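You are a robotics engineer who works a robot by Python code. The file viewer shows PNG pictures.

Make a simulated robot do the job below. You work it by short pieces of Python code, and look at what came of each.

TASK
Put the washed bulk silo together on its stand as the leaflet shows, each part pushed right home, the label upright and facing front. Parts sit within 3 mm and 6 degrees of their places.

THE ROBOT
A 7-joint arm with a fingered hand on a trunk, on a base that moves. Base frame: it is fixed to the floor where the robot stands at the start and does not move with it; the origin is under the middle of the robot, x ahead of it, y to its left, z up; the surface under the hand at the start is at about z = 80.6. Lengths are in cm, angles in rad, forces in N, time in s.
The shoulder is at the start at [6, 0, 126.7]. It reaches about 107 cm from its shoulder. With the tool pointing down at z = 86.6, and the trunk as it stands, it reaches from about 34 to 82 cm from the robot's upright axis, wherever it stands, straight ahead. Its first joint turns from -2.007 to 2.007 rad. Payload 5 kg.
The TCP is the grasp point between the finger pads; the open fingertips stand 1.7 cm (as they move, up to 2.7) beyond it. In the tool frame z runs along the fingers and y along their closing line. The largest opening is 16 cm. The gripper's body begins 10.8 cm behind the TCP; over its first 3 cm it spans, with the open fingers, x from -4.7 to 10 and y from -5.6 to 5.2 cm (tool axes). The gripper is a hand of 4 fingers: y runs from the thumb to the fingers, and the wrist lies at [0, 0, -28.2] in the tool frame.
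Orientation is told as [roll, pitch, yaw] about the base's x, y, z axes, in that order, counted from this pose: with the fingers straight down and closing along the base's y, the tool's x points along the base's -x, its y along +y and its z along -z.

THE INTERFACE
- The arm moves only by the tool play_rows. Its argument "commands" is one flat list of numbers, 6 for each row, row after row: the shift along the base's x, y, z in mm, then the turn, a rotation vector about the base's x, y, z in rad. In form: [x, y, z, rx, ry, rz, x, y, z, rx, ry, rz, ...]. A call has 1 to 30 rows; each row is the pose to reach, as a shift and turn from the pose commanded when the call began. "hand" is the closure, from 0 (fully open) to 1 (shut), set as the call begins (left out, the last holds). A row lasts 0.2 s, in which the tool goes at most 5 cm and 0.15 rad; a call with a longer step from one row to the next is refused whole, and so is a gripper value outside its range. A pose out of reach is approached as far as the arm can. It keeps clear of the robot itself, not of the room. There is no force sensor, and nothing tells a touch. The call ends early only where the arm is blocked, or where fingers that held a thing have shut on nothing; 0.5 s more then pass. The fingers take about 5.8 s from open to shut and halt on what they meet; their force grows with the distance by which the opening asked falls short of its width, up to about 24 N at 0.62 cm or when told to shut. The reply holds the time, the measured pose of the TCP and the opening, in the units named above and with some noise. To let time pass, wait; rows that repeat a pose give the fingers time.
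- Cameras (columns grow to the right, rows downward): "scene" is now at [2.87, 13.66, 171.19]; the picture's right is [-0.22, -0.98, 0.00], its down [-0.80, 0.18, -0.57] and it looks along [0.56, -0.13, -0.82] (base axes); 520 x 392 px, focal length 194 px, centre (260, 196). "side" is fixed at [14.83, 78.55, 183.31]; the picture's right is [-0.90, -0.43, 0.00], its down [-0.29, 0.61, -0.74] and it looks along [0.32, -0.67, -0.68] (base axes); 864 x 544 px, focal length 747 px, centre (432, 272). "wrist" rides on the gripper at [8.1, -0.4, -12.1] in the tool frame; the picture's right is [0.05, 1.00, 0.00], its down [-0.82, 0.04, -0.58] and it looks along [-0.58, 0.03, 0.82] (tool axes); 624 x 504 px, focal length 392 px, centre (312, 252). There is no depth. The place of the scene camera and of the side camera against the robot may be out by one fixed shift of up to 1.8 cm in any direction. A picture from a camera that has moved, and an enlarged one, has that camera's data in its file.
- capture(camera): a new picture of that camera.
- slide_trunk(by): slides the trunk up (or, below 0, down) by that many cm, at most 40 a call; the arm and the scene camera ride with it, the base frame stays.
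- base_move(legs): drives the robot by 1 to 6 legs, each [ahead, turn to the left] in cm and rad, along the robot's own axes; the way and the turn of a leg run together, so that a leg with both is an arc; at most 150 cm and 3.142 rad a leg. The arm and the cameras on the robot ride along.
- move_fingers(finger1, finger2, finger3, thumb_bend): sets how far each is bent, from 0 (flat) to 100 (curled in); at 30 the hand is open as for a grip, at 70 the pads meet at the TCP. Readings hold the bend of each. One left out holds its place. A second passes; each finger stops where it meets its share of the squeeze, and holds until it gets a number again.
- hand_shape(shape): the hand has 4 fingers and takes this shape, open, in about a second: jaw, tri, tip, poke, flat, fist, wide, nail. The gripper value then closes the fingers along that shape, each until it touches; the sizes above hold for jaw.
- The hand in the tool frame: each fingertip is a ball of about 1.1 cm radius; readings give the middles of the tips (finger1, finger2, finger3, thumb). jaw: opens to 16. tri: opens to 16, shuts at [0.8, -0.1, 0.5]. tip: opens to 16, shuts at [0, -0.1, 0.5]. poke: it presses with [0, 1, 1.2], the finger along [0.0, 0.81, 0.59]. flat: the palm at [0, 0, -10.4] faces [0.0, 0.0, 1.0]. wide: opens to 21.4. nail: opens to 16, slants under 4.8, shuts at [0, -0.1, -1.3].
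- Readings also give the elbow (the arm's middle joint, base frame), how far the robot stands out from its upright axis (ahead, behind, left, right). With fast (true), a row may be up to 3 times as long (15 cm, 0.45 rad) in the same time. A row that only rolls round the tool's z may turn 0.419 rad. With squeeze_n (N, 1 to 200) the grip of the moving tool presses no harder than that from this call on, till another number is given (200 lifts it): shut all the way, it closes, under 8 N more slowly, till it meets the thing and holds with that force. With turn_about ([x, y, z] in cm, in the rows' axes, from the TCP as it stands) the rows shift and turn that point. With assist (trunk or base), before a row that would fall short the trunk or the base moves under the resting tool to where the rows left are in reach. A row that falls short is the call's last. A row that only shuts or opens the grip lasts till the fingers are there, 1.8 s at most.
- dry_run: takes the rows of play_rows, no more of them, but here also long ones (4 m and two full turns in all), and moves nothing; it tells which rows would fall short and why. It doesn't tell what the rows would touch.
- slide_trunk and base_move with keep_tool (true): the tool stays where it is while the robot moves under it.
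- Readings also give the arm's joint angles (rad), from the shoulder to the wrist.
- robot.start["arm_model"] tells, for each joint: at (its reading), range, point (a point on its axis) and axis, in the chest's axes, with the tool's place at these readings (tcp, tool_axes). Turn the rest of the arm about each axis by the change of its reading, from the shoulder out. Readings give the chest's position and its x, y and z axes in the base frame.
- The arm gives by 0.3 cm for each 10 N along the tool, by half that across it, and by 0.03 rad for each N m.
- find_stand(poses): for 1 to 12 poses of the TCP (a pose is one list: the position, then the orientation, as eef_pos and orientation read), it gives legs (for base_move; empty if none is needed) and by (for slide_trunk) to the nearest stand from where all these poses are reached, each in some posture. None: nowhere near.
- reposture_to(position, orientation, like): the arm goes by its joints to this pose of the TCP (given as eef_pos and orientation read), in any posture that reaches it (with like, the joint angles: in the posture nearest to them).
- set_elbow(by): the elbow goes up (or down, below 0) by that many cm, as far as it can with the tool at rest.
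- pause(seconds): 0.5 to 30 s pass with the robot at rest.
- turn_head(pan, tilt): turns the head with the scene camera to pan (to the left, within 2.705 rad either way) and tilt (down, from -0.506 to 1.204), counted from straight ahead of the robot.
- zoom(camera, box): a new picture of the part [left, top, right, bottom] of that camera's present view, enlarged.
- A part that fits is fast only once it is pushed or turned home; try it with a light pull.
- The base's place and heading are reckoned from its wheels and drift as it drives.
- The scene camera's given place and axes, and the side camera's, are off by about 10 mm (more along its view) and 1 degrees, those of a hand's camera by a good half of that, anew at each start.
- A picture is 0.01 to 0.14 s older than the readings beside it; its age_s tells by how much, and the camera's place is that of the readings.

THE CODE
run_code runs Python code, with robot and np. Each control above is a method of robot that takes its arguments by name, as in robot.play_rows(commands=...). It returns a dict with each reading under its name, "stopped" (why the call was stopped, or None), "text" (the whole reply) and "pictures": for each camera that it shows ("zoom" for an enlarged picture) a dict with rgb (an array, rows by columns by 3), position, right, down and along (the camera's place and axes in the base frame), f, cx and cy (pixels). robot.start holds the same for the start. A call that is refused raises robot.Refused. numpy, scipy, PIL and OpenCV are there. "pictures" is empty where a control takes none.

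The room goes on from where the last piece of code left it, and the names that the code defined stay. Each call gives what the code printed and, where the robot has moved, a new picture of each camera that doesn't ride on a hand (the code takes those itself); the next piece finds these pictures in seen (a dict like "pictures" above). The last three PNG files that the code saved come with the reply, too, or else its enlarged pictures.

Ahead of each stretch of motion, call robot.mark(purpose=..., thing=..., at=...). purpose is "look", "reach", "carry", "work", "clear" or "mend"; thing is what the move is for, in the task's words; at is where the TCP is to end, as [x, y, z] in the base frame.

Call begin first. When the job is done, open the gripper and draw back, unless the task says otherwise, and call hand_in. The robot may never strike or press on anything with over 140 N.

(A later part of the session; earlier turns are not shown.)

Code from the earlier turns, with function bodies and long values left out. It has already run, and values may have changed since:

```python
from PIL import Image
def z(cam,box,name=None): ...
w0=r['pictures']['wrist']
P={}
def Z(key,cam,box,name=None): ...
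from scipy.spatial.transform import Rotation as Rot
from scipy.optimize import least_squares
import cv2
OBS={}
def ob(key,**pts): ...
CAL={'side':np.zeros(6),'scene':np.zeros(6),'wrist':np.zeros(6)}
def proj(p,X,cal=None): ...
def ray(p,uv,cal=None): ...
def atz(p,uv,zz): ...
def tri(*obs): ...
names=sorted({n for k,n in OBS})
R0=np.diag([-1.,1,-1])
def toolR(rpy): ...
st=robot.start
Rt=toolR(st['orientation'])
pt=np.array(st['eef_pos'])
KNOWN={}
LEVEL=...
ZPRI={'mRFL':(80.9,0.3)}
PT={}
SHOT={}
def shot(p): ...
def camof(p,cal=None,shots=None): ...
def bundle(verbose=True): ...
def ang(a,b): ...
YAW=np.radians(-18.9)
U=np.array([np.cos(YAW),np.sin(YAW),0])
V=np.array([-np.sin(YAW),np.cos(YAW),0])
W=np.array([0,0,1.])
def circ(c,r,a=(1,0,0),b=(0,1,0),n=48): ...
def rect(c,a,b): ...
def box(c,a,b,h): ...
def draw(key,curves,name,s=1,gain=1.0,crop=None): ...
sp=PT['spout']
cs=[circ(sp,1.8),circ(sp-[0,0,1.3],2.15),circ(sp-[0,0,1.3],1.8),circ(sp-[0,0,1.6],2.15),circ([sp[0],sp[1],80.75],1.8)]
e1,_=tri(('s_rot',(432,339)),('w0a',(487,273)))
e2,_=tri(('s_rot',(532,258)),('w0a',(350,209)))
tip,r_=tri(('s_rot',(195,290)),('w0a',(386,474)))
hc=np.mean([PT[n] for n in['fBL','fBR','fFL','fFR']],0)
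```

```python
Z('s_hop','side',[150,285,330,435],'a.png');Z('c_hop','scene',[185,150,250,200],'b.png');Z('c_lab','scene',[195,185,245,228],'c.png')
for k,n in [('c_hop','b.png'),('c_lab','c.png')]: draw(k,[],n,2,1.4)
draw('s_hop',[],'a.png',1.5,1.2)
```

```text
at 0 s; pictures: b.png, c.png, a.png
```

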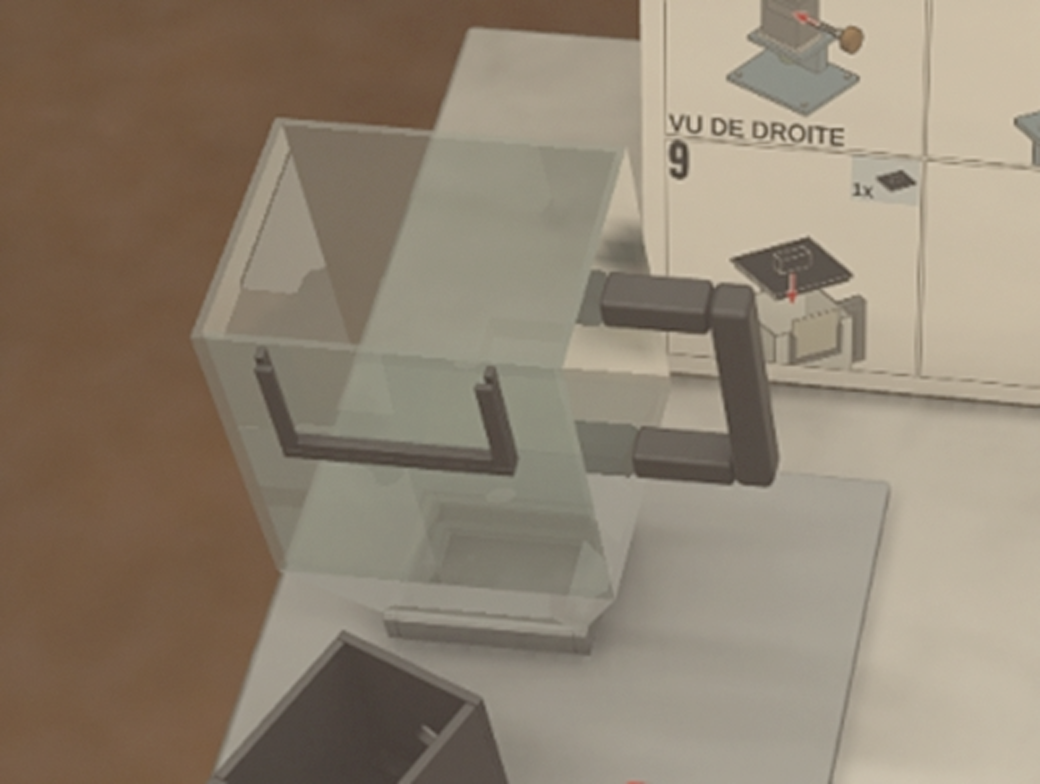

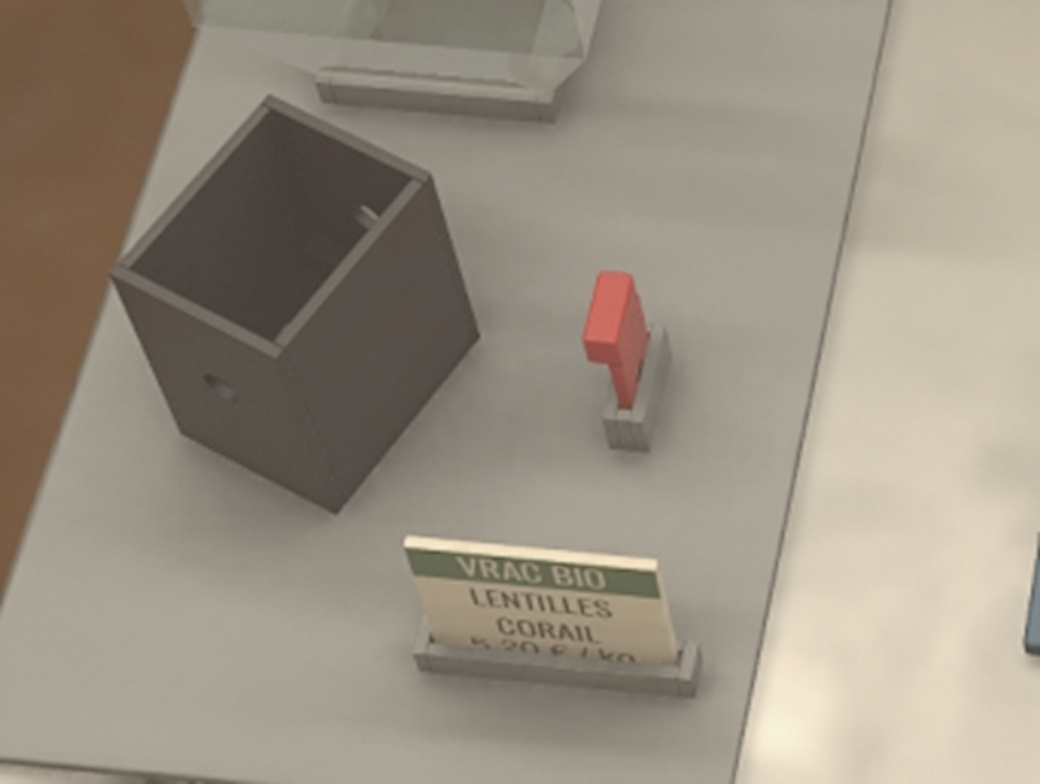

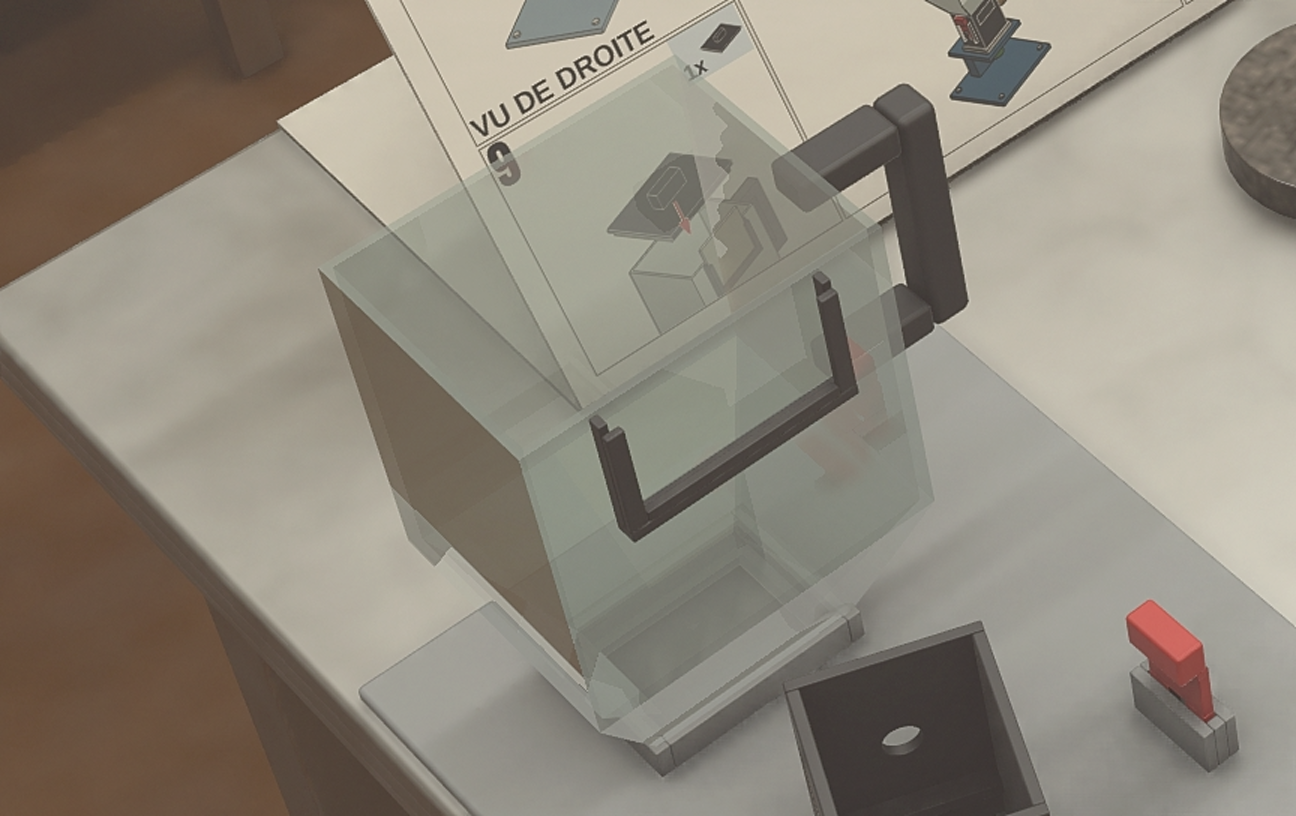

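```python
def obs_(key,s,**pts): ob(key,**{k:(v[0]/s,v[1]/s) for k,v in pts.items()})
obs_('s_hop',1.5,oBL=(319,269),oBR=(677,55),oFR=(880,228),oFL=(521,461),uL=(637,542),uR=(858,392),hoFL=(664,776),hoFR=(864,635),oFRb=(934,498))
obs_('c_hop',2,oBL=(276,118),oBR=(627,147),oFR=(563,369),oFL=(192,336),uL=(286,457),uR=(514,475),hoFL=(388,636),hoFR=(590,655),oFRb=(614,598))
obs_('c_lab',2,labL=(404,547),labR=(656,570),clF=(648,450),lhL=(418,670),lhR=(696,696))
ob('s_lab',labL=(384,349),labR=(584,190),clF=(351,226),lhL=(404,513),lhR=(623,329))
bundle(False)
O=np.mean([PT[n] for n in['fBL','fBR','fFL','fFR']],0)*[1,1,0]
def S(X): X=np.asarray(X)-O;return np.stack([X@U,X@V,X@W],-1)
def B(u,v,zz): return O+u*U+v*V+zz*W
for n in PT: print(n,PT[n],S(PT[n]))
for a,b in [((229,78),(599,272)),((254,59),(633,273)),((314,111),(616,341)),((288,131),(583,339))]:
    X,e=tri(('s_lab',a),('c_lab',np.array(b)/2));print('clip',X,S(X),e)
print('handle top',S(tri(('s_hop',np.array((903,100))/1.5),('c_hop',np.array((733,297))/2))[0]))
```

```text
rms 0.6202475337765051
side [-0.75  0.4   1.37] [ 0.01 -0.16 -0.01]
scene [-0.19 -0.35  0.65] [0.41 0.75 0.03]
wrist [ 0.21  0.06 -0.01] [-0.25  0.54 -0.12]
  res c_hand f3_0 [-0.68  2.63]
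bBL [63.81  2.56 81.45] [ 6.94  6.6  81.45]
bBR [59.54 -9.82 81.45] [ 6.91 -6.49 81.45]
bFL [52.56  6.4  81.45] [-4.95  6.6  81.45]
bFR [48.34 -5.96 81.45] [-4.93 -6.46 81.45]
f1_0 [ 33.33 -26.9  121.  ] [-12.35 -31.13 121.  ]
f2_0 [ 36.32 -26.88 120.98] [ -9.53 -30.15 120.98]
f3_0 [ 39.3  -26.92 120.93] [ -6.7  -29.22 120.93]
fBL [59.67  1.38 89.73] [ 3.4   4.15 89.73]
fBR [57.08 -6.43 89.72] [ 3.49 -4.08 89.72]
fFL [53.08  3.53 89.73] [-3.52  4.05 89.73]
fFR [50.58 -4.25 89.71] [-3.37 -4.12 89.71]
hA [69.31 26.36 89.36] [ 4.44 30.91 89.36]
hB [65.55 22.02 89.37] [ 2.28 25.58 89.37]
hC [60.31 26.71 89.37] [-4.2  28.33 89.37]
hCb [60.07 27.02 81.34] [-4.52 28.54 81.34]
hD [64.14 30.98 89.36] [-1.95 33.61 89.36]
kBR [ 73.06 -24.16  80.58] [ 24.34 -15.68  80.58]
kTL [100.72  10.2  106.6 ] [ 39.38  25.79 106.6 ]
kTR [ 86.98 -29.09 106.59] [ 39.11 -15.83 106.59]
lBL [ 63.71 -27.91  81.85] [ 16.72 -22.25  81.85]
lBR [ 60.48 -37.23  81.86] [ 16.68 -32.12  81.86]
lFL [ 52.53 -24.    81.85] [  4.87 -22.18  81.85]
lFR [ 49.29 -33.3   81.85] [  4.82 -32.02  81.85]
mLFR [47.96 17.4  80.72] [-12.86  15.52  80.72]
mRBL [ 67.92 -25.19  80.72] [ 19.81 -18.31  80.72]
mRBR [ 61.89 -42.93  80.72] [ 19.86 -37.05  80.72]
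mRFL [ 37.01 -14.54  80.72] [-12.87 -18.25  80.72]
mRFR [ 30.97 -32.31  80.72] [-12.84 -37.02  80.72]
mbB [ 48.78 -41.55  81.28] [  7.01 -39.99  81.28]
spout [ 37.39 -30.47  86.6 ] [ -7.36 -33.2   86.6 ]
stone [70.39 -7.07 84.26] [16.29 -0.37 84.26]
tBL [63.26  1.34 89.01] [ 6.81  5.27 89.01]
tBR [60.   -8.51 89.01] [ 6.92 -5.1  89.01]
tFL [52.54  4.91 89.01] [-4.48  5.18 89.01]
tFR [49.27 -4.82 89.02] [-4.42 -5.08 89.02]
clF [60.37 17.72 81.01] [-1.22 19.84 81.01]
hoFL [75.35 26.07 81.13] [10.25 32.59 81.13]
hoFR [73.04 18.96 80.93] [10.36 25.12 80.93]
labL [55.02 24.26 87.08] [-8.4  24.29 87.08]
labR [52.82 17.73 87.03] [-8.37 17.4  87.03]
lhL [54.5  25.01 81.11] [-9.14 24.83 81.11]
lhR [52.06 17.46 80.99] [-9.   16.9  80.99]
oBL [83.68 25.51 99.01] [18.3  34.76 99.01]
oBR [79.79 14.24 99.02] [18.28 22.84 99.02]
oFL [74.3  28.68 99.02] [ 8.41 34.71 99.02]
oFR [70.55 17.42 98.91] [ 8.5  22.85 98.91]
oFRb [70.47 17.49 87.26] [ 8.4  22.89 87.26]
uL [72.86 26.89 94.39] [ 7.62 32.55 94.39]
uR [70.48 19.73 94.39] [ 7.69 25.01 94.39]
clip [63.47 18.07 86.15] [ 1.6  21.17 86.15] [0.04 0.04]
clip [63.29 17.13 86.01] [ 1.73 20.22 86.01] [0.01 0.01]
clip [60.98 17.91 86.04] [-0.71 20.22 86.04] [0.04 0.04]
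clip [61.24 18.81 86.08] [-0.76 21.15 86.08] [0.03 0.03]
handle top [13.43 18.53 97.46]
at 0 s; pictures: none, as the robot has not moved
```

```python
P['s0']=dict(robot.start['pictures']['side'],cam='side');P['c0']=dict(robot.start['pictures']['scene'],cam='scene')
for n,a,b in [('green BL',(552,168),(238,197)),('green FL',(591,196),(271,95)),('green FR',(644,157),(71,13)),('yellow',(580,171),(236,152))]:
    X,e=tri(('s0',a),('w0',b));print(n,S(X),e)
X,e=tri(('s_hand',(365,443)),('w0',(117,158)),('c_hand',(241,340)));print('funnel',S(X),e, S(atz('w0',(203,180),X[2])))
# rotor model
vm=S((e1+e2)/2);print(vm)
def rotor_model(c,ax,up,R=2.35,L=5.8):
    s=np.cross(ax,up);cs=[]
    for t in(-L/2,-L/2+.3,L/2-.3,L/2): cs.append(circ(c+ax*t,R,up,s))
    for t in(-L/2,L/2): cs.append(circ(c+ax*t,.55,up,s,6))
    for k in(-1,0,1):
        d=up*np.cos(k*np.pi/3)+s*np.sin(k*np.pi/3);cs.append(np.array([c+d*R-ax*(L/2-.3),c+d*R+ax*(L/2-.3)]))
    return cs
rc=B(vm[0],vm[1],83.35)
Z('s_rot2','side',[510,265,590,330]);Z('w0r','wrist',[375,48,479,132]);P['w0r']['shot']='w0'
draw('s_rot2',rotor_model(rc,V,W),'a.png',1.5);draw('w0r',rotor_model(rc,V,W),'b.png',1.5)
Z('s_sh','side',[490,245,560,300]);draw('s_sh',[],'c.png',1.5)
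def pose(p,yaw): return list(map(float,p))+[0,0,float(np.radians(yaw))]
for n,p,y in [('spout',B(-7.36,-33.2,86.8),-108.9),('hous',B(0.1,29.6,88.5),-131.8),('hop',B(13.35,28.8,97),-108.9),('hopup',B(13.35,28.8,118),-108.9),('shaft',B(0,-31,84),71.1),('shaft2',B(0,-6,94),71.1),('label',B(-5,0,122),-108.9)]:
    print(n,robot.find_stand(poses=[pose(p,y)])['text'])
```

```text
green BL [  6.41 -41.25  97.59] [0.03 0.03]
green FL [ -3.6  -41.23  95.82] [0.32 0.32]
green FR [ -4.09 -58.05  97.08] [0.08 0.08]
yellow [  1.11 -42.75  98.84] [0.16 0.16]
funnel [  0.83 -49.82 107.97] [0.46 0.03 0.44] [  0.21 -44.01 107.97]
[ -8.   -24.18  85.7 ]
spout legs: []
by: 0.0
hous legs: [[7.5, 0.0]]
by: 0.0
hop legs: [[15.0, 0.0]]
by: 0.0
hopup legs: [[0.0, 0.464], [16.77, 0.0], [0.0, -0.464]]
by: 0.0
shaft legs: []
by: 0.0
shaft2 legs: []
by: 0.0
label legs: []
by: 0.0
at 0 s; pictures: scene, side, a.png, b.png, c.png
```

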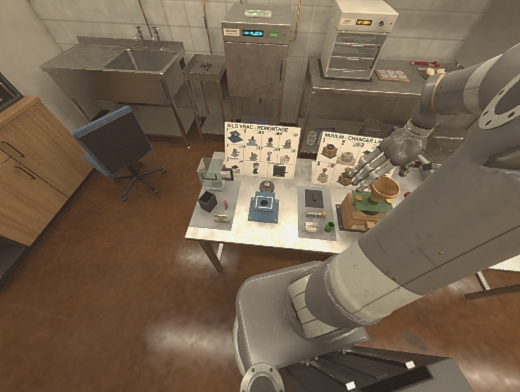

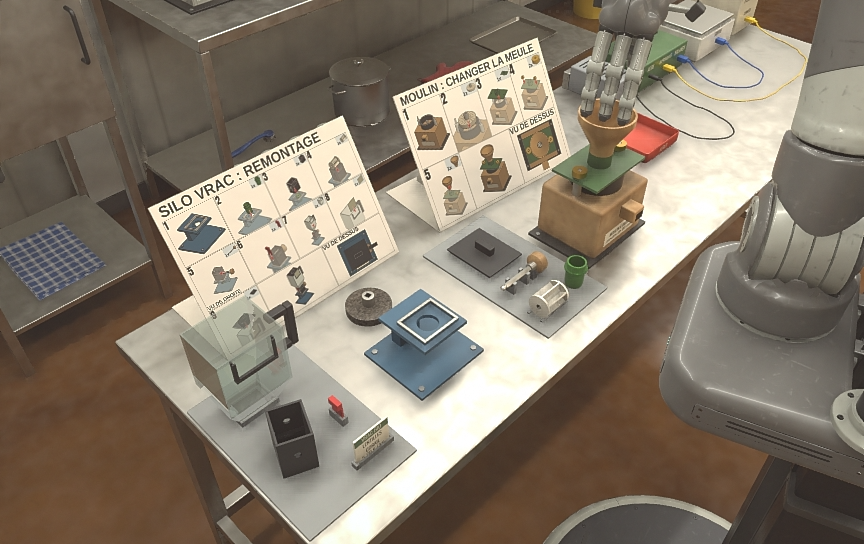

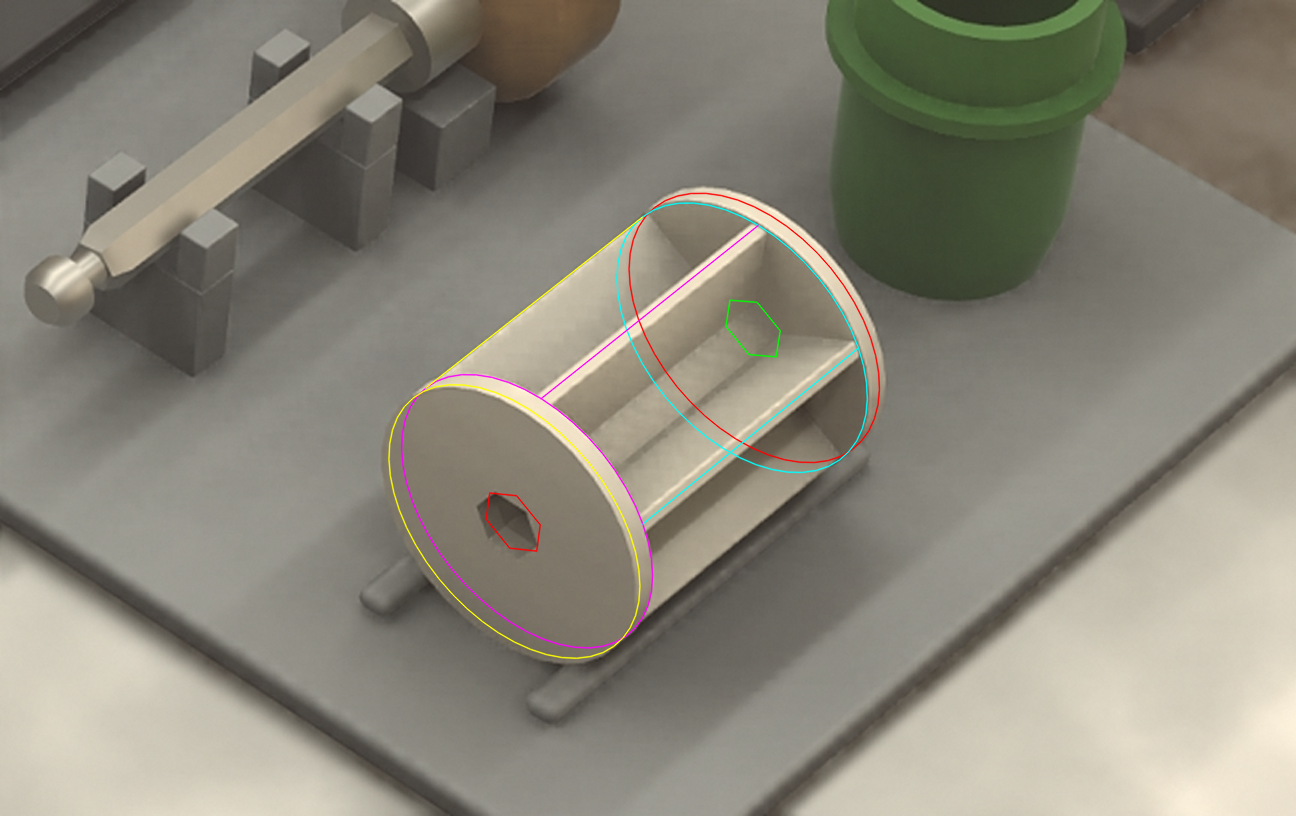

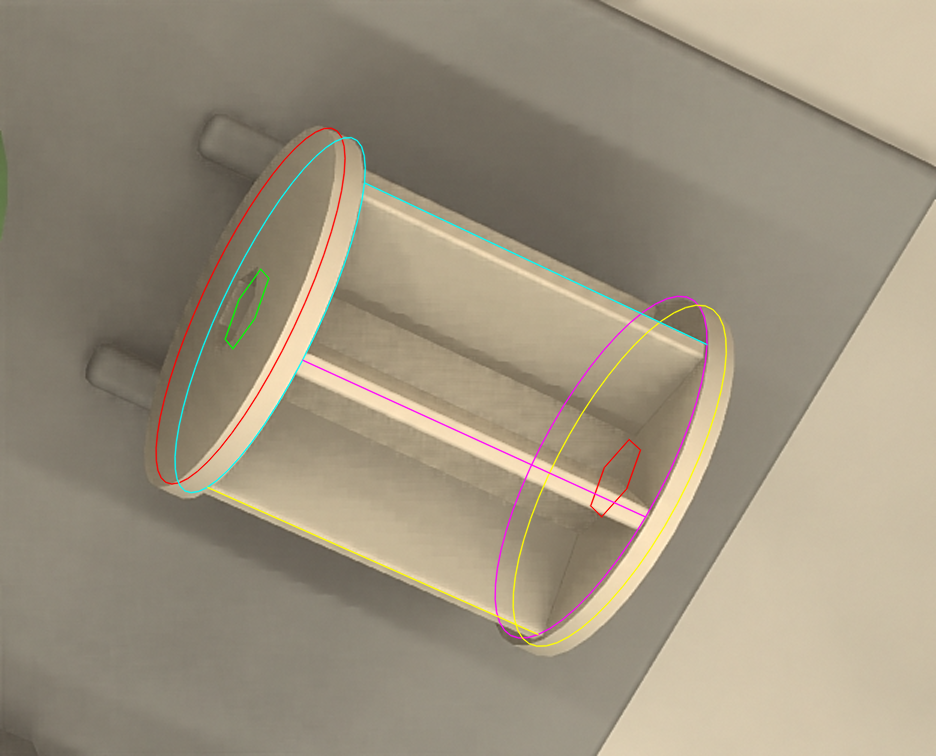

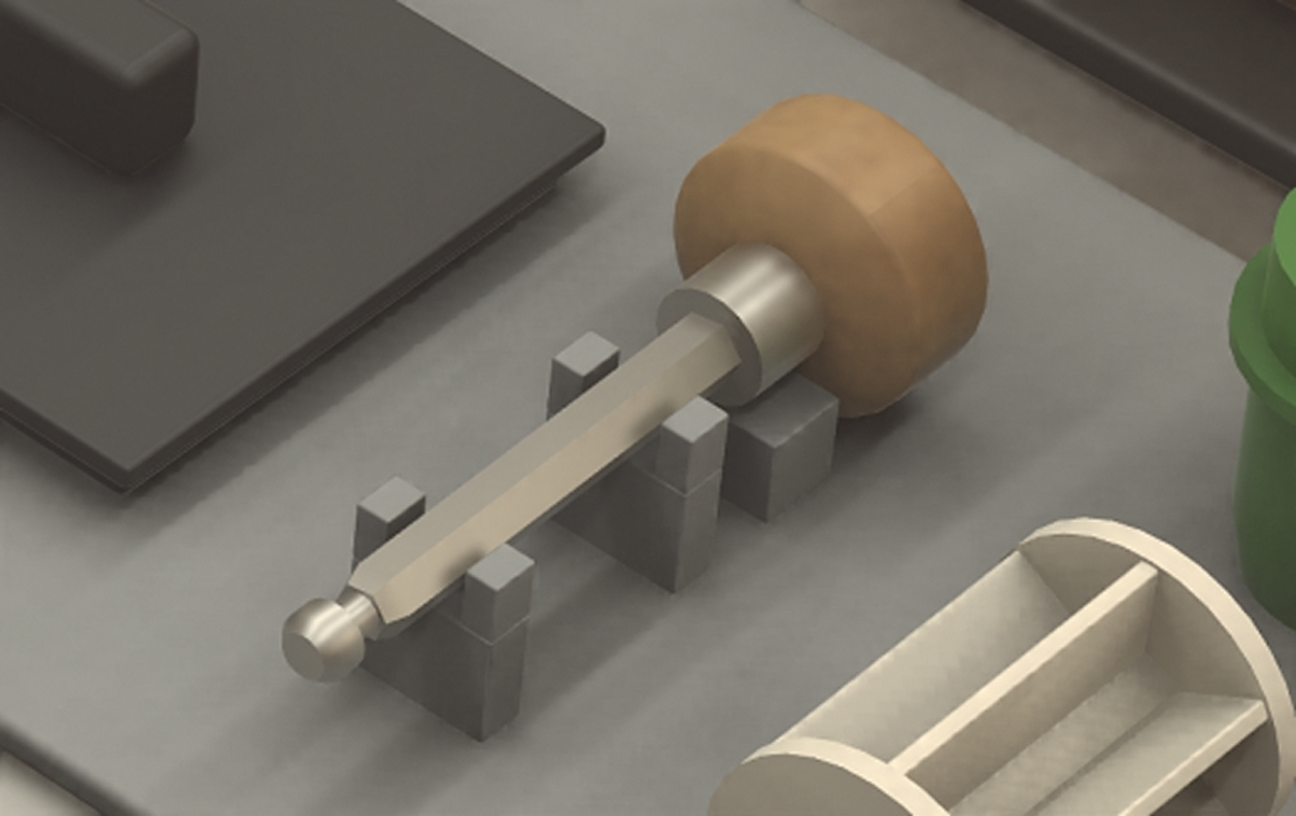

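```python
from scipy.interpolate import PchipInterpolator
from scipy.spatial.transform import Slerp
CMD={'p':np.array([36.5,-35.85,121.46]),'R':Rot.identity()}
LOG=[]
def Y(deg): return Rot.from_euler('z',np.radians(deg))
Y0=np.degrees(YAW)
def plan(wps,vmax=4.0,wmax=0.135,nmin=2,ease=True):
    # wps: list of (pos, Rotation or None)
    ps=[CMD['p']];Rs=[CMD['R']]
    for p,R in wps: ps.append(np.asarray(p,float));Rs.append(R if R is not None else Rs[-1])
    ps=np.array(ps)
    d=[max(np.linalg.norm(ps[i+1]-ps[i])/vmax,(Rs[i+1]*Rs[i].inv()).magnitude()/wmax,1e-3) for i in range(len(ps)-1)]
    t=np.r_[0,np.cumsum(d)]
    fp=PchipInterpolator(t,ps) ; fr=Slerp(t,Rot.concatenate(Rs))
    tt=np.linspace(0,t[-1],600);pp=fp(tt);rr=fr(tt)
    ds=np.maximum(np.linalg.norm(np.diff(pp,axis=0),axis=1)/vmax,(rr[1:]*rr[:-1].inv()).magnitude()/wmax)+1e-9
    s=np.r_[0,np.cumsum(ds)]
    n=nmin
    while True:
        w=np.ones(n)
        if ease and n>=3:
            i=np.arange(n);w=np.minimum(1,np.minimum((i+.8)/2.4,(n-i-.4)/2.8))
        if w.sum()>=s[-1]:break
        n+=1
    tk=np.interp(np.cumsum(w)/w.sum()*s[-1],s,tt);tk[-1]=t[-1]
    return fp(tk),fr(np.clip(tk,0,t[-1]))
def rows(pp,rr): return [float(x) for i in range(len(pp)) for x in np.r_[(pp[i]-CMD['p'])*10,(rr[i]*CMD['R'].inv()).as_rotvec()]]
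LAST={}
def report(r):
    LAST.clear();LAST.update(r)
    p=np.array(r['eef_pos']);R=Rot.from_euler('xyz',r['orientation'])
    LOG.append((CMD['p'].copy(),CMD['R'],r))
    print('stop',r['stopped'],'| S',S(p),'err(S)',S(p)-S(CMD['p']),'rot err deg',np.degrees((R*CMD['R'].inv()).as_rotvec())@np.array([U,V,W]).T,'open',r['opening'],'t',r['clock'])
    print('   tips',r['fingertips'],'bend',r['bend'],'q',r['joint angles'],'chest',r['chest position'])
def play(pp,rr,**kw):
    for i in range(0,len(pp),30):
        a,b=pp[i:i+30],rr[i:i+30]
        r=robot.play_rows(commands=rows(a,b),**kw)
        CMD['p']=np.array(a[-1]);CMD['R']=b[len(a)-1]
        if r['stopped']: print(r['text']);break
    report(r);return r
def go(wps,vmax=4.0,wmax=0.135,nmin=2,ease=True,**kw):
    pp,rr=plan(wps,vmax,wmax,nmin,ease);return play(pp,rr,**kw)
def dry(wps,**kw):
    pp,rr=plan(wps,**kw);k=max(1,int(np.ceil(len(pp)/30)));i=list(range(len(pp)-1,-1,-k))[::-1]
    print(len(pp),robot.dry_run(commands=rows(pp[i],rr[i]))['text'])
def grip(h,n=1,**kw):
    r=robot.play_rows(commands=[0.]*6*n,hand=h,**kw);report(r);return r
def mark(pu,th,at): robot.mark(purpose=pu,thing=th,at=[round(float(x),2) for x in at])
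RA=Y(Y0-90)
sp=PT['spout']
w=[(B(-7.3,-34,112),Y(-92)),(sp+[0,0,8],RA)]
dry(w)
mark('reach','spout',sp+[0,0,.3])
r=robot.hand_shape(shape='tip');report(r)
r=go(w,hand=0.58)
print(r['text']);print(r['pictures'].keys())
def C(key,cam='wrist',name=None):
    p=dict(robot.capture(camera=cam)['pictures'][cam]);p['cam']=cam;P[key]=p
    tag(p)
    if name:Image.fromarray(p['rgb']).save(name)
    return p
def tag(p):
    p['cmd']=(CMD['p'].copy(),CMD['R']);p['last']={k:v for k,v in LAST.items() if k!='pictures'}
    if p['cam']!='side':p['shot']=p['cam'][0]+str(len(LOG))
def Z(key,cam,box,name=None):
    p=dict(robot.zoom(camera=cam,box=[int(round(b)) for b in box])['pictures']['zoom']);p['cam']=cam;P[key]=p;tag(p)
    if name: Image.fromarray(p['rgb']).save(name)
    return p
C('w1');draw('w1',[circ(sp,1.85)]+[PT[n] for n in ['mRFR','lFR','mbB']],'a.png',2)
```

```text
19 every row is in reach
fingertips at the last pose, as now bent (base frame): [[46.9, -30.6, 93.9], [46.0, -33.4, 93.9], [45.0, -36.2, 93.9], [28.7, -27.5, 94.2]]
stop None | S [ -6.51 -38.54 121.47] err(S) [-0.05  0.03  0.01] rot err deg [ 0.02 -0.05 -0.06] open 16.01 t 0.9
   tips [[2.97, 12.19, -1.2], [0.11, 9.01, 0.71], [-3.04, 12.27, -1.28], [0.0, -9.31, 0.45]] bend [3.0, 30.0, 3.0, 25.0] q [1.464, 0.209, 0.674, 1.88, -0.51, 1.299, -2.669] chest [-0.01, 0.03, 126.68]
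stop None | S [ -7.28 -33.24  94.58] err(S) [ 0.08 -0.04 -0.02] rot err deg [-0.23  0.17  0.04] open 6.71 t 5.2
   tips [[3.01, 12.34, -1.42], [-0.03, 4.4, 0.6], [-3.05, 12.39, -1.48], [-0.03, -4.61, 0.36]] bend [2.0, 53.0, 2.0, 53.0] q [1.011, 0.59, 0.274, 2.152, -0.497, 0.515, -0.251] chest [-0.02, 0.03, 126.63]
clock: 5.2
eef_pos: [37.45, -30.53, 94.58]
orientation: [-0.003, -0.004, -1.9]
opening: 6.71
shape: tip
bend: [2.0, 53.0, 2.0, 53.0]
fingertips: [[3.01, 12.34, -1.42], [-0.03, 4.4, 0.6], [-3.05, 12.39, -1.48], [-0.03, -4.61, 0.36]]
joint angles: [1.011, 0.59, 0.274, 2.152, -0.497, 0.515, -0.251]
elbow: [20.33, -20.02, 156.77]
joints allow a turn about the tool's z of: [5.061, -3.142]
trunk travel left (down, up): [-87.6, 11.4]
robot x, y, heading: [-0.02, -0.12, -0.003]
stands out: [51.9, 30.2, 34.5, 38.9]
chest position: [-0.02, 0.03, 126.63]
chest axes: [[1.0, 0.0, 0.0001], [0.0, 1.0, 0.0001], [-0.0001, -0.0001, 1.0]]
head pan, tilt: [-0.222, 0.962]
dict_keys([])
at 5 s; pictures: scene, side, a.png
```

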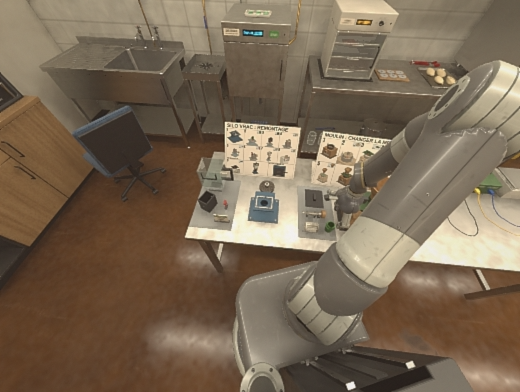

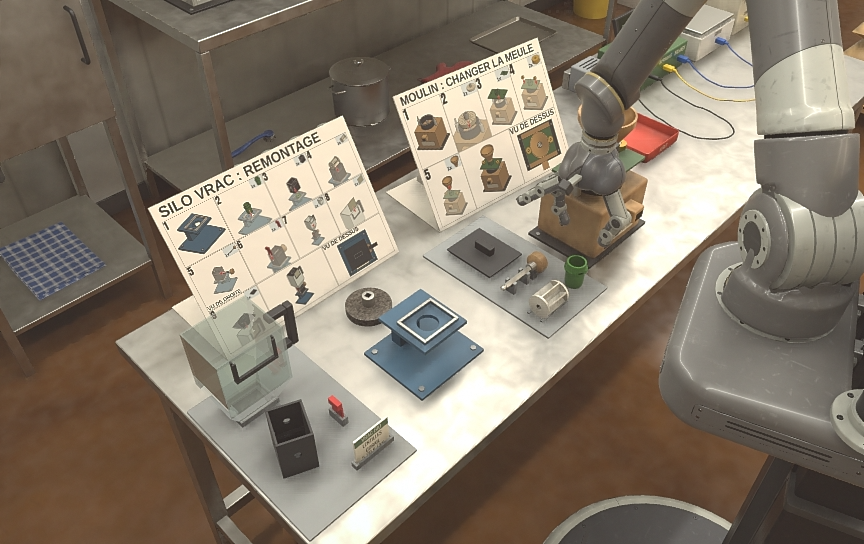

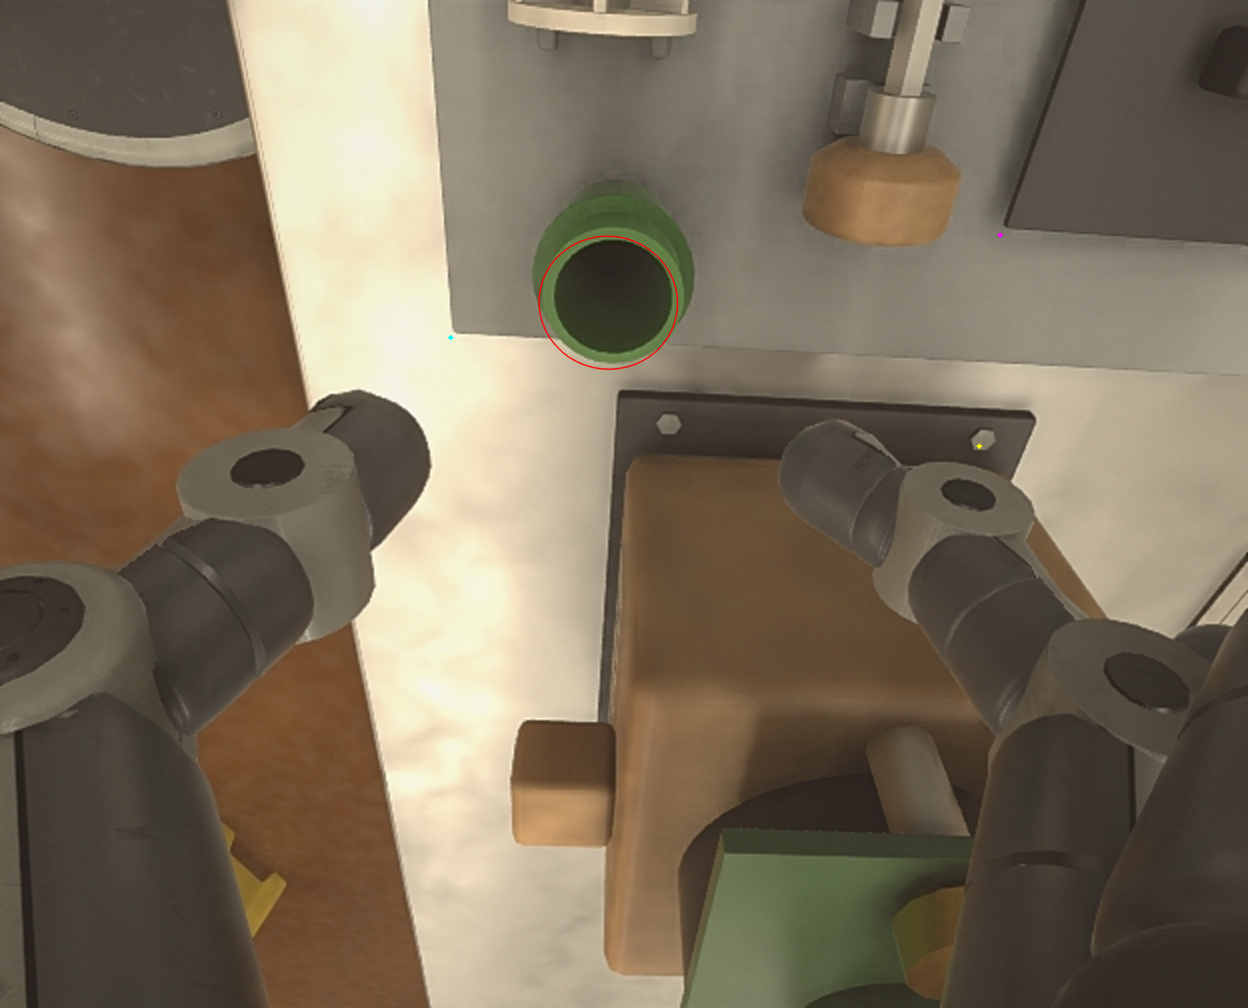

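```python
def draw(key,curves,name,s=1,gain=1.0,crop=None,col=None):
    p=P[key] if isinstance(key,str) else key
    im=(255*(p['rgb']/255.)**(1/gain)).astype(np.uint8)
    im=cv2.resize(im,None,fx=s,fy=s,interpolation=cv2.INTER_CUBIC).copy()
    cols=[(255,0,0),(0,255,255),(255,0,255),(255,255,0),(0,255,0)] if col is None else [col]*5
    for i,c in enumerate(curves):
        uv=np.clip(proj(p,np.atleast_2d(c))*s-0.5,-2e4,2e4)
        if len(uv)==1: cv2.circle(im,tuple(int(x) for x in np.round(uv[0]*16)),32,cols[i%5],-1,cv2.LINE_AA,4)
        else: cv2.polylines(im,[np.round(uv*16).astype(np.int32)],False,cols[i%5],1,cv2.LINE_AA,4)
    if crop: im=im[int(crop[1]*s):int(crop[3]*s),int(crop[0]*s):int(crop[2]*s)]
    if name: Image.fromarray(im).save(name)
    return im
def toolpose(r=None):
    r=r or LAST;return np.array(r['eef_pos']),toolR(r['orientation'])
def tipsW(r=None):
    r=r or LAST;p,R=toolpose(r);return np.array(r['fingertips'])@R.T+p
def ball(key,c,rad=1.1):
    o,R=camof(P[key]);d=c-o;L=np.linalg.norm(d);d/=L;a=np.cross(d,R[:,1]);a/=np.linalg.norm(a)
    return circ(c,rad*L/np.sqrt(L*L-rad*rad),a,np.cross(d,a))
Z('w1a','wrist',[215,0,527,252]);Z('s1','side',[505,130,649,255])
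T=tipsW()
draw('w1a',[],'a.png',2,1.2);draw('s1',[ball('s1',t) for t in T],'b.png',1.5,1.2);draw('w1',[ball('w1',t) for t in T],'c.png',3,1.3,crop=[100,170,520,330])
```

```text
at 5 s; pictures: a.png, b.png, c.png
```

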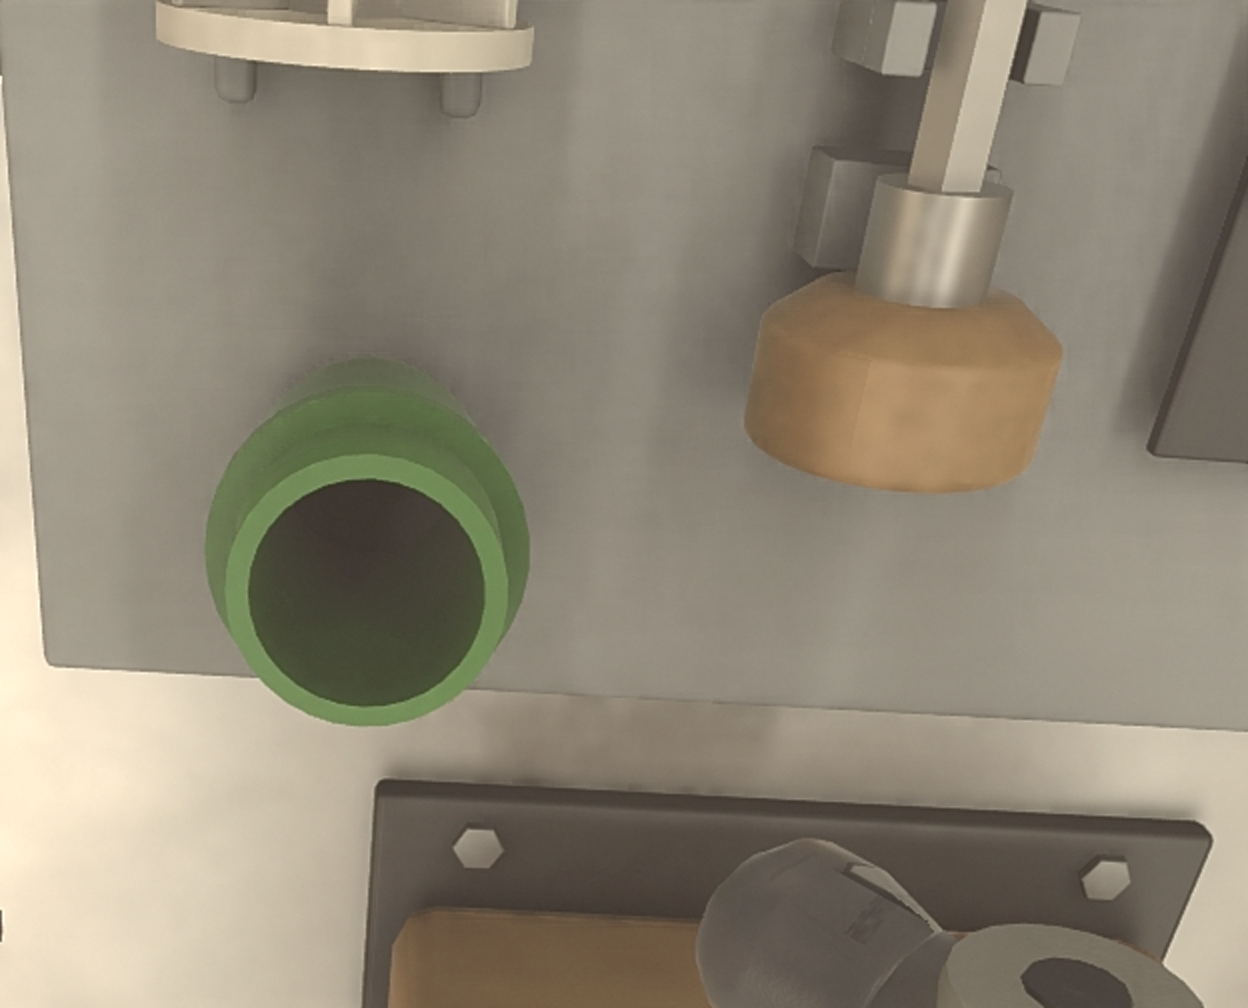

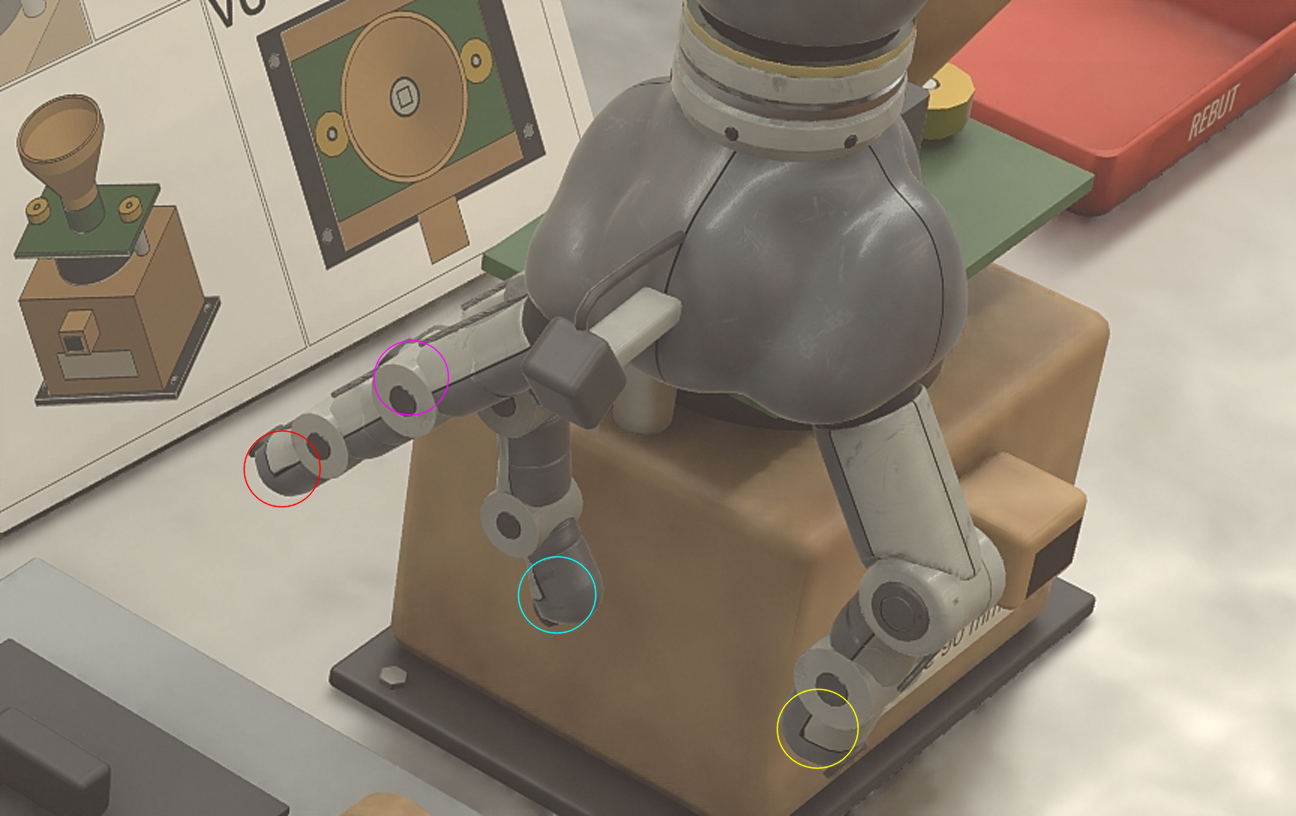

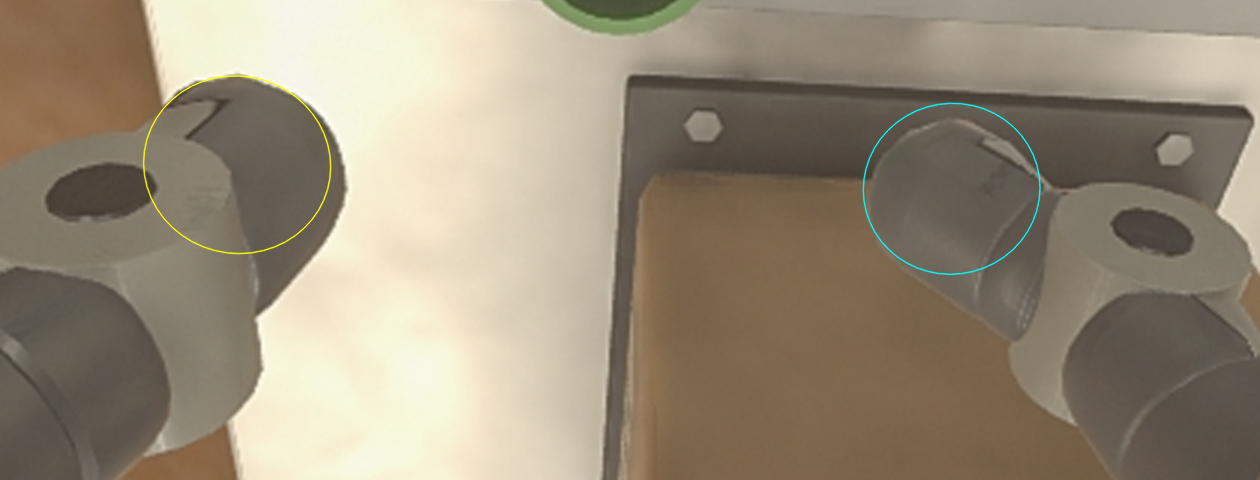

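```python
import inspect
def bundle(verbose=False):
    global O
    names=[]
    for n in sorted({n for k,n in OBS}):
        o=[(k,uv) for (k,nn),uv in OBS.items() if nn==n]
        if len({(P[k]['cam'],P[k].get('shot') if P[k]['cam']=='wrist' else 0) for k,_ in o})>1:
            names.append(n)
            if n not in PT: PT[n]=tri(*o)[0]
        elif n in KNOWN:
            names.append(n);PT[n]=KNOWN[n][0]
    cams=list(CAL);shots=sorted({P[k]['shot'] for k,n in OBS if P[k].get('shot')})
    idx={n:i for i,n in enumerate(names)}
    bykey={}
    for (k,n),uv in OBS.items():
        if n in idx: bykey.setdefault(k,[]).append((idx[n],uv,n))
    pre={k:([i for i,_,_ in l],np.array([uv for _,uv,_ in l]),np.array([4 if n in KNOWN else 1.0 for _,_,n in l])[:,None],[n for _,_,n in l]) for k,l in bykey.items()}
    def unpack(x):
        cal={c:x[6*i:6*i+6] for i,c in enumerate(cams)};j=6*len(cams)
        sh={s:x[j+6*i:j+6*i+6] for i,s in enumerate(shots)};j+=6*len(shots)
        return cal,sh,x[j:].reshape(-1,3)
    def res(x,det=False):
        cal,sh,X=unpack(x);r=[];D=[]
        for k,(ii,uv,sg,nn) in pre.items():
            p=P[k];o,R=camof(p,cal,sh);q=(X[ii]-o)@R
            e=np.stack([p['cx']+p['f']*q[:,0]/q[:,2],p['cy']+p['f']*q[:,1]/q[:,2]],-1)-uv
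            r.append((e/sg).ravel())
            if det:D+=[(k,n,ee) for n,ee in zip(nn,e)]
        for c in cams:
            s=np.array([.4,.4,.5,.007,.007,.007]) if c=='wrist' else np.array([1.1,1.1,1.4,.013,.013,.013])
            r.append(cal[c]/s)
        for s in shots: r.append(sh[s]/np.array([.07,.07,.07,.002,.002,.002]))
        for g in LEVEL:
            zz=X[[idx[n] for n in g if n in idx],2];r.append((zz-zz.mean())/0.03)
        for n,(zz,s) in ZPRI.items(): r.append([(X[idx[n],2]-zz)/s])
        for n,(Xk,s) in KNOWN.items():
            if n in idx:r.append((X[idx[n]]-Xk)/s)
        if det:return D
        return np.concatenate(r)
    x0=np.concatenate([CAL[c] for c in cams]+[SHOT.get(s,np.zeros(6)) for s in shots]+[PT[n] for n in names])
    sol=least_squares(res,x0,loss='soft_l1',f_scale=2,x_scale='jac',max_nfev=25)
    cal,sh,X=unpack(sol.x);CAL.update(cal);SHOT.update(sh)
    for n in names:PT[n]=X[idx[n]]
    D=res(sol.x,True)
    O=np.mean([PT[n] for n in['fBL','fBR','fFL','fFR']],0)*[1,1,0]
    print('rms',np.sqrt(np.mean([e@e for k,n,e in D if n not in KNOWN])),'O',O,'plate z',PT['tFL'][2],'mat z',PT['mRFL'][2],'yaw',ang(PT['mRFL'],PT['mRBL']),ang(PT['mRFR'],PT['mLFR'])-90)
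    for c in cams:print(c,CAL[c][:3],np.degrees(CAL[c][3:]))
    for s in shots:print(' ',s,SHOT[s][:3],np.degrees(SHOT[s][3:]))
    for k,n,e in D:
        if np.linalg.norm(e)>2.5:print('  res',k,n,e)
    if verbose:
        for n in names:print(n,PT[n],S(PT[n]))
obs_('w1a',2,spout=(366.5,596),mRFR=(45,666),mbB=(1106,880),mbF=(478,849),lFR=(1152,456),suRF=(909,38),suRB=(1052,47))
ob('s_rot',suLB=(226,231),suLF=(270,259),suRB=(305,172),suRF=(349,199))
ob('w0a',suLB=(311,473),suLF=(336,431),suRB=(216,435),suRF=(240,390))
ob('c_right',mbF=(372,280))
KNOWN['th1']=(T[3],.12);KNOWN['f21']=(T[1],.12);KNOWN['f11']=(T[0],.15)
obs_('s1',1.5,th1=(822,726),f21=(563,591),f11=(288,463))
ob('w1',th1=(100+240/3,170+175/3),f21=(100+957/3,170+202/3))
bundle()
print(PT['spout'],S(PT['spout']))
```

```text
rms 0.6129911787277641 O [55.22 -1.28  0.  ] plate z 88.89065365596701 mat z 80.58309113441501 yaw -18.88848306234443 -18.80386681855485
side [-0.88  0.42  1.17] [-0.04 -0.18 -0.07]
scene [-0.24 -0.45  0.62] [ 0.35  0.66 -0.01]
wrist [0.14 0.03 0.15] [-0.29  0.69 -0.1 ]
  w0 [0.02 0.   0.  ] [-0.03  0.06 -0.03]
  w2 [-0.01 -0.    0.  ] [ 0.01 -0.01  0.02]
  res c_hand f3_0 [-0.63  2.66]
  res w1 f21 [ 0.13 -2.74]
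[ 37.51 -30.38  86.44] [ -7.33 -33.27  86.44]
at 5 s; pictures: none, as the robot has not moved
```

```python
sp=PT['spout'].copy()
g=sp+U*0.05+W*0.2
go([(g,RA)],vmax=3,hand=0.66)
grip(1.0,n=2,squeeze_n=10)
C('w2');Z('s2','side',[520,205,640,300])
draw('w2',[circ(sp,1.85)],'a.png',2,1.2);draw('s2',[circ(sp,1.85)],'b.png',1,1.2)
```

```text
stop None | S [ -7.18 -33.32  86.5 ] err(S) [ 0.09 -0.05 -0.14] rot err deg [-0.23  0.06  0.15] open 5.39 t 6.6
   tips [[3.03, 12.4, -1.52], [-0.02, 3.74, 0.71], [-2.92, 12.57, -1.55], [-0.04, -3.96, 0.36]] bend [2.0, 56.0, 1.0, 56.0] q [0.911, 0.778, 0.164, 2.107, -0.515, 0.335, -0.138] chest [-0.01, 0.05, 126.63]
stop None | S [ -7.17 -33.32  86.51] err(S) [ 0.1  -0.05 -0.13] rot err deg [-0.23  0.06  0.15] open 0.0 t 9.3
   tips [[3.03, 12.4, -1.52], [-0.01, 0.77, 0.59], [-2.92, 12.57, -1.55], [-0.09, -1.18, 0.38]] bend [2.0, 71.0, 1.0, 70.0] q [0.911, 0.777, 0.164, 2.107, -0.515, 0.333, -0.136] chest [-0.0, 0.03, 126.63]
at 9 s; pictures: scene, side, a.png, b.png
```

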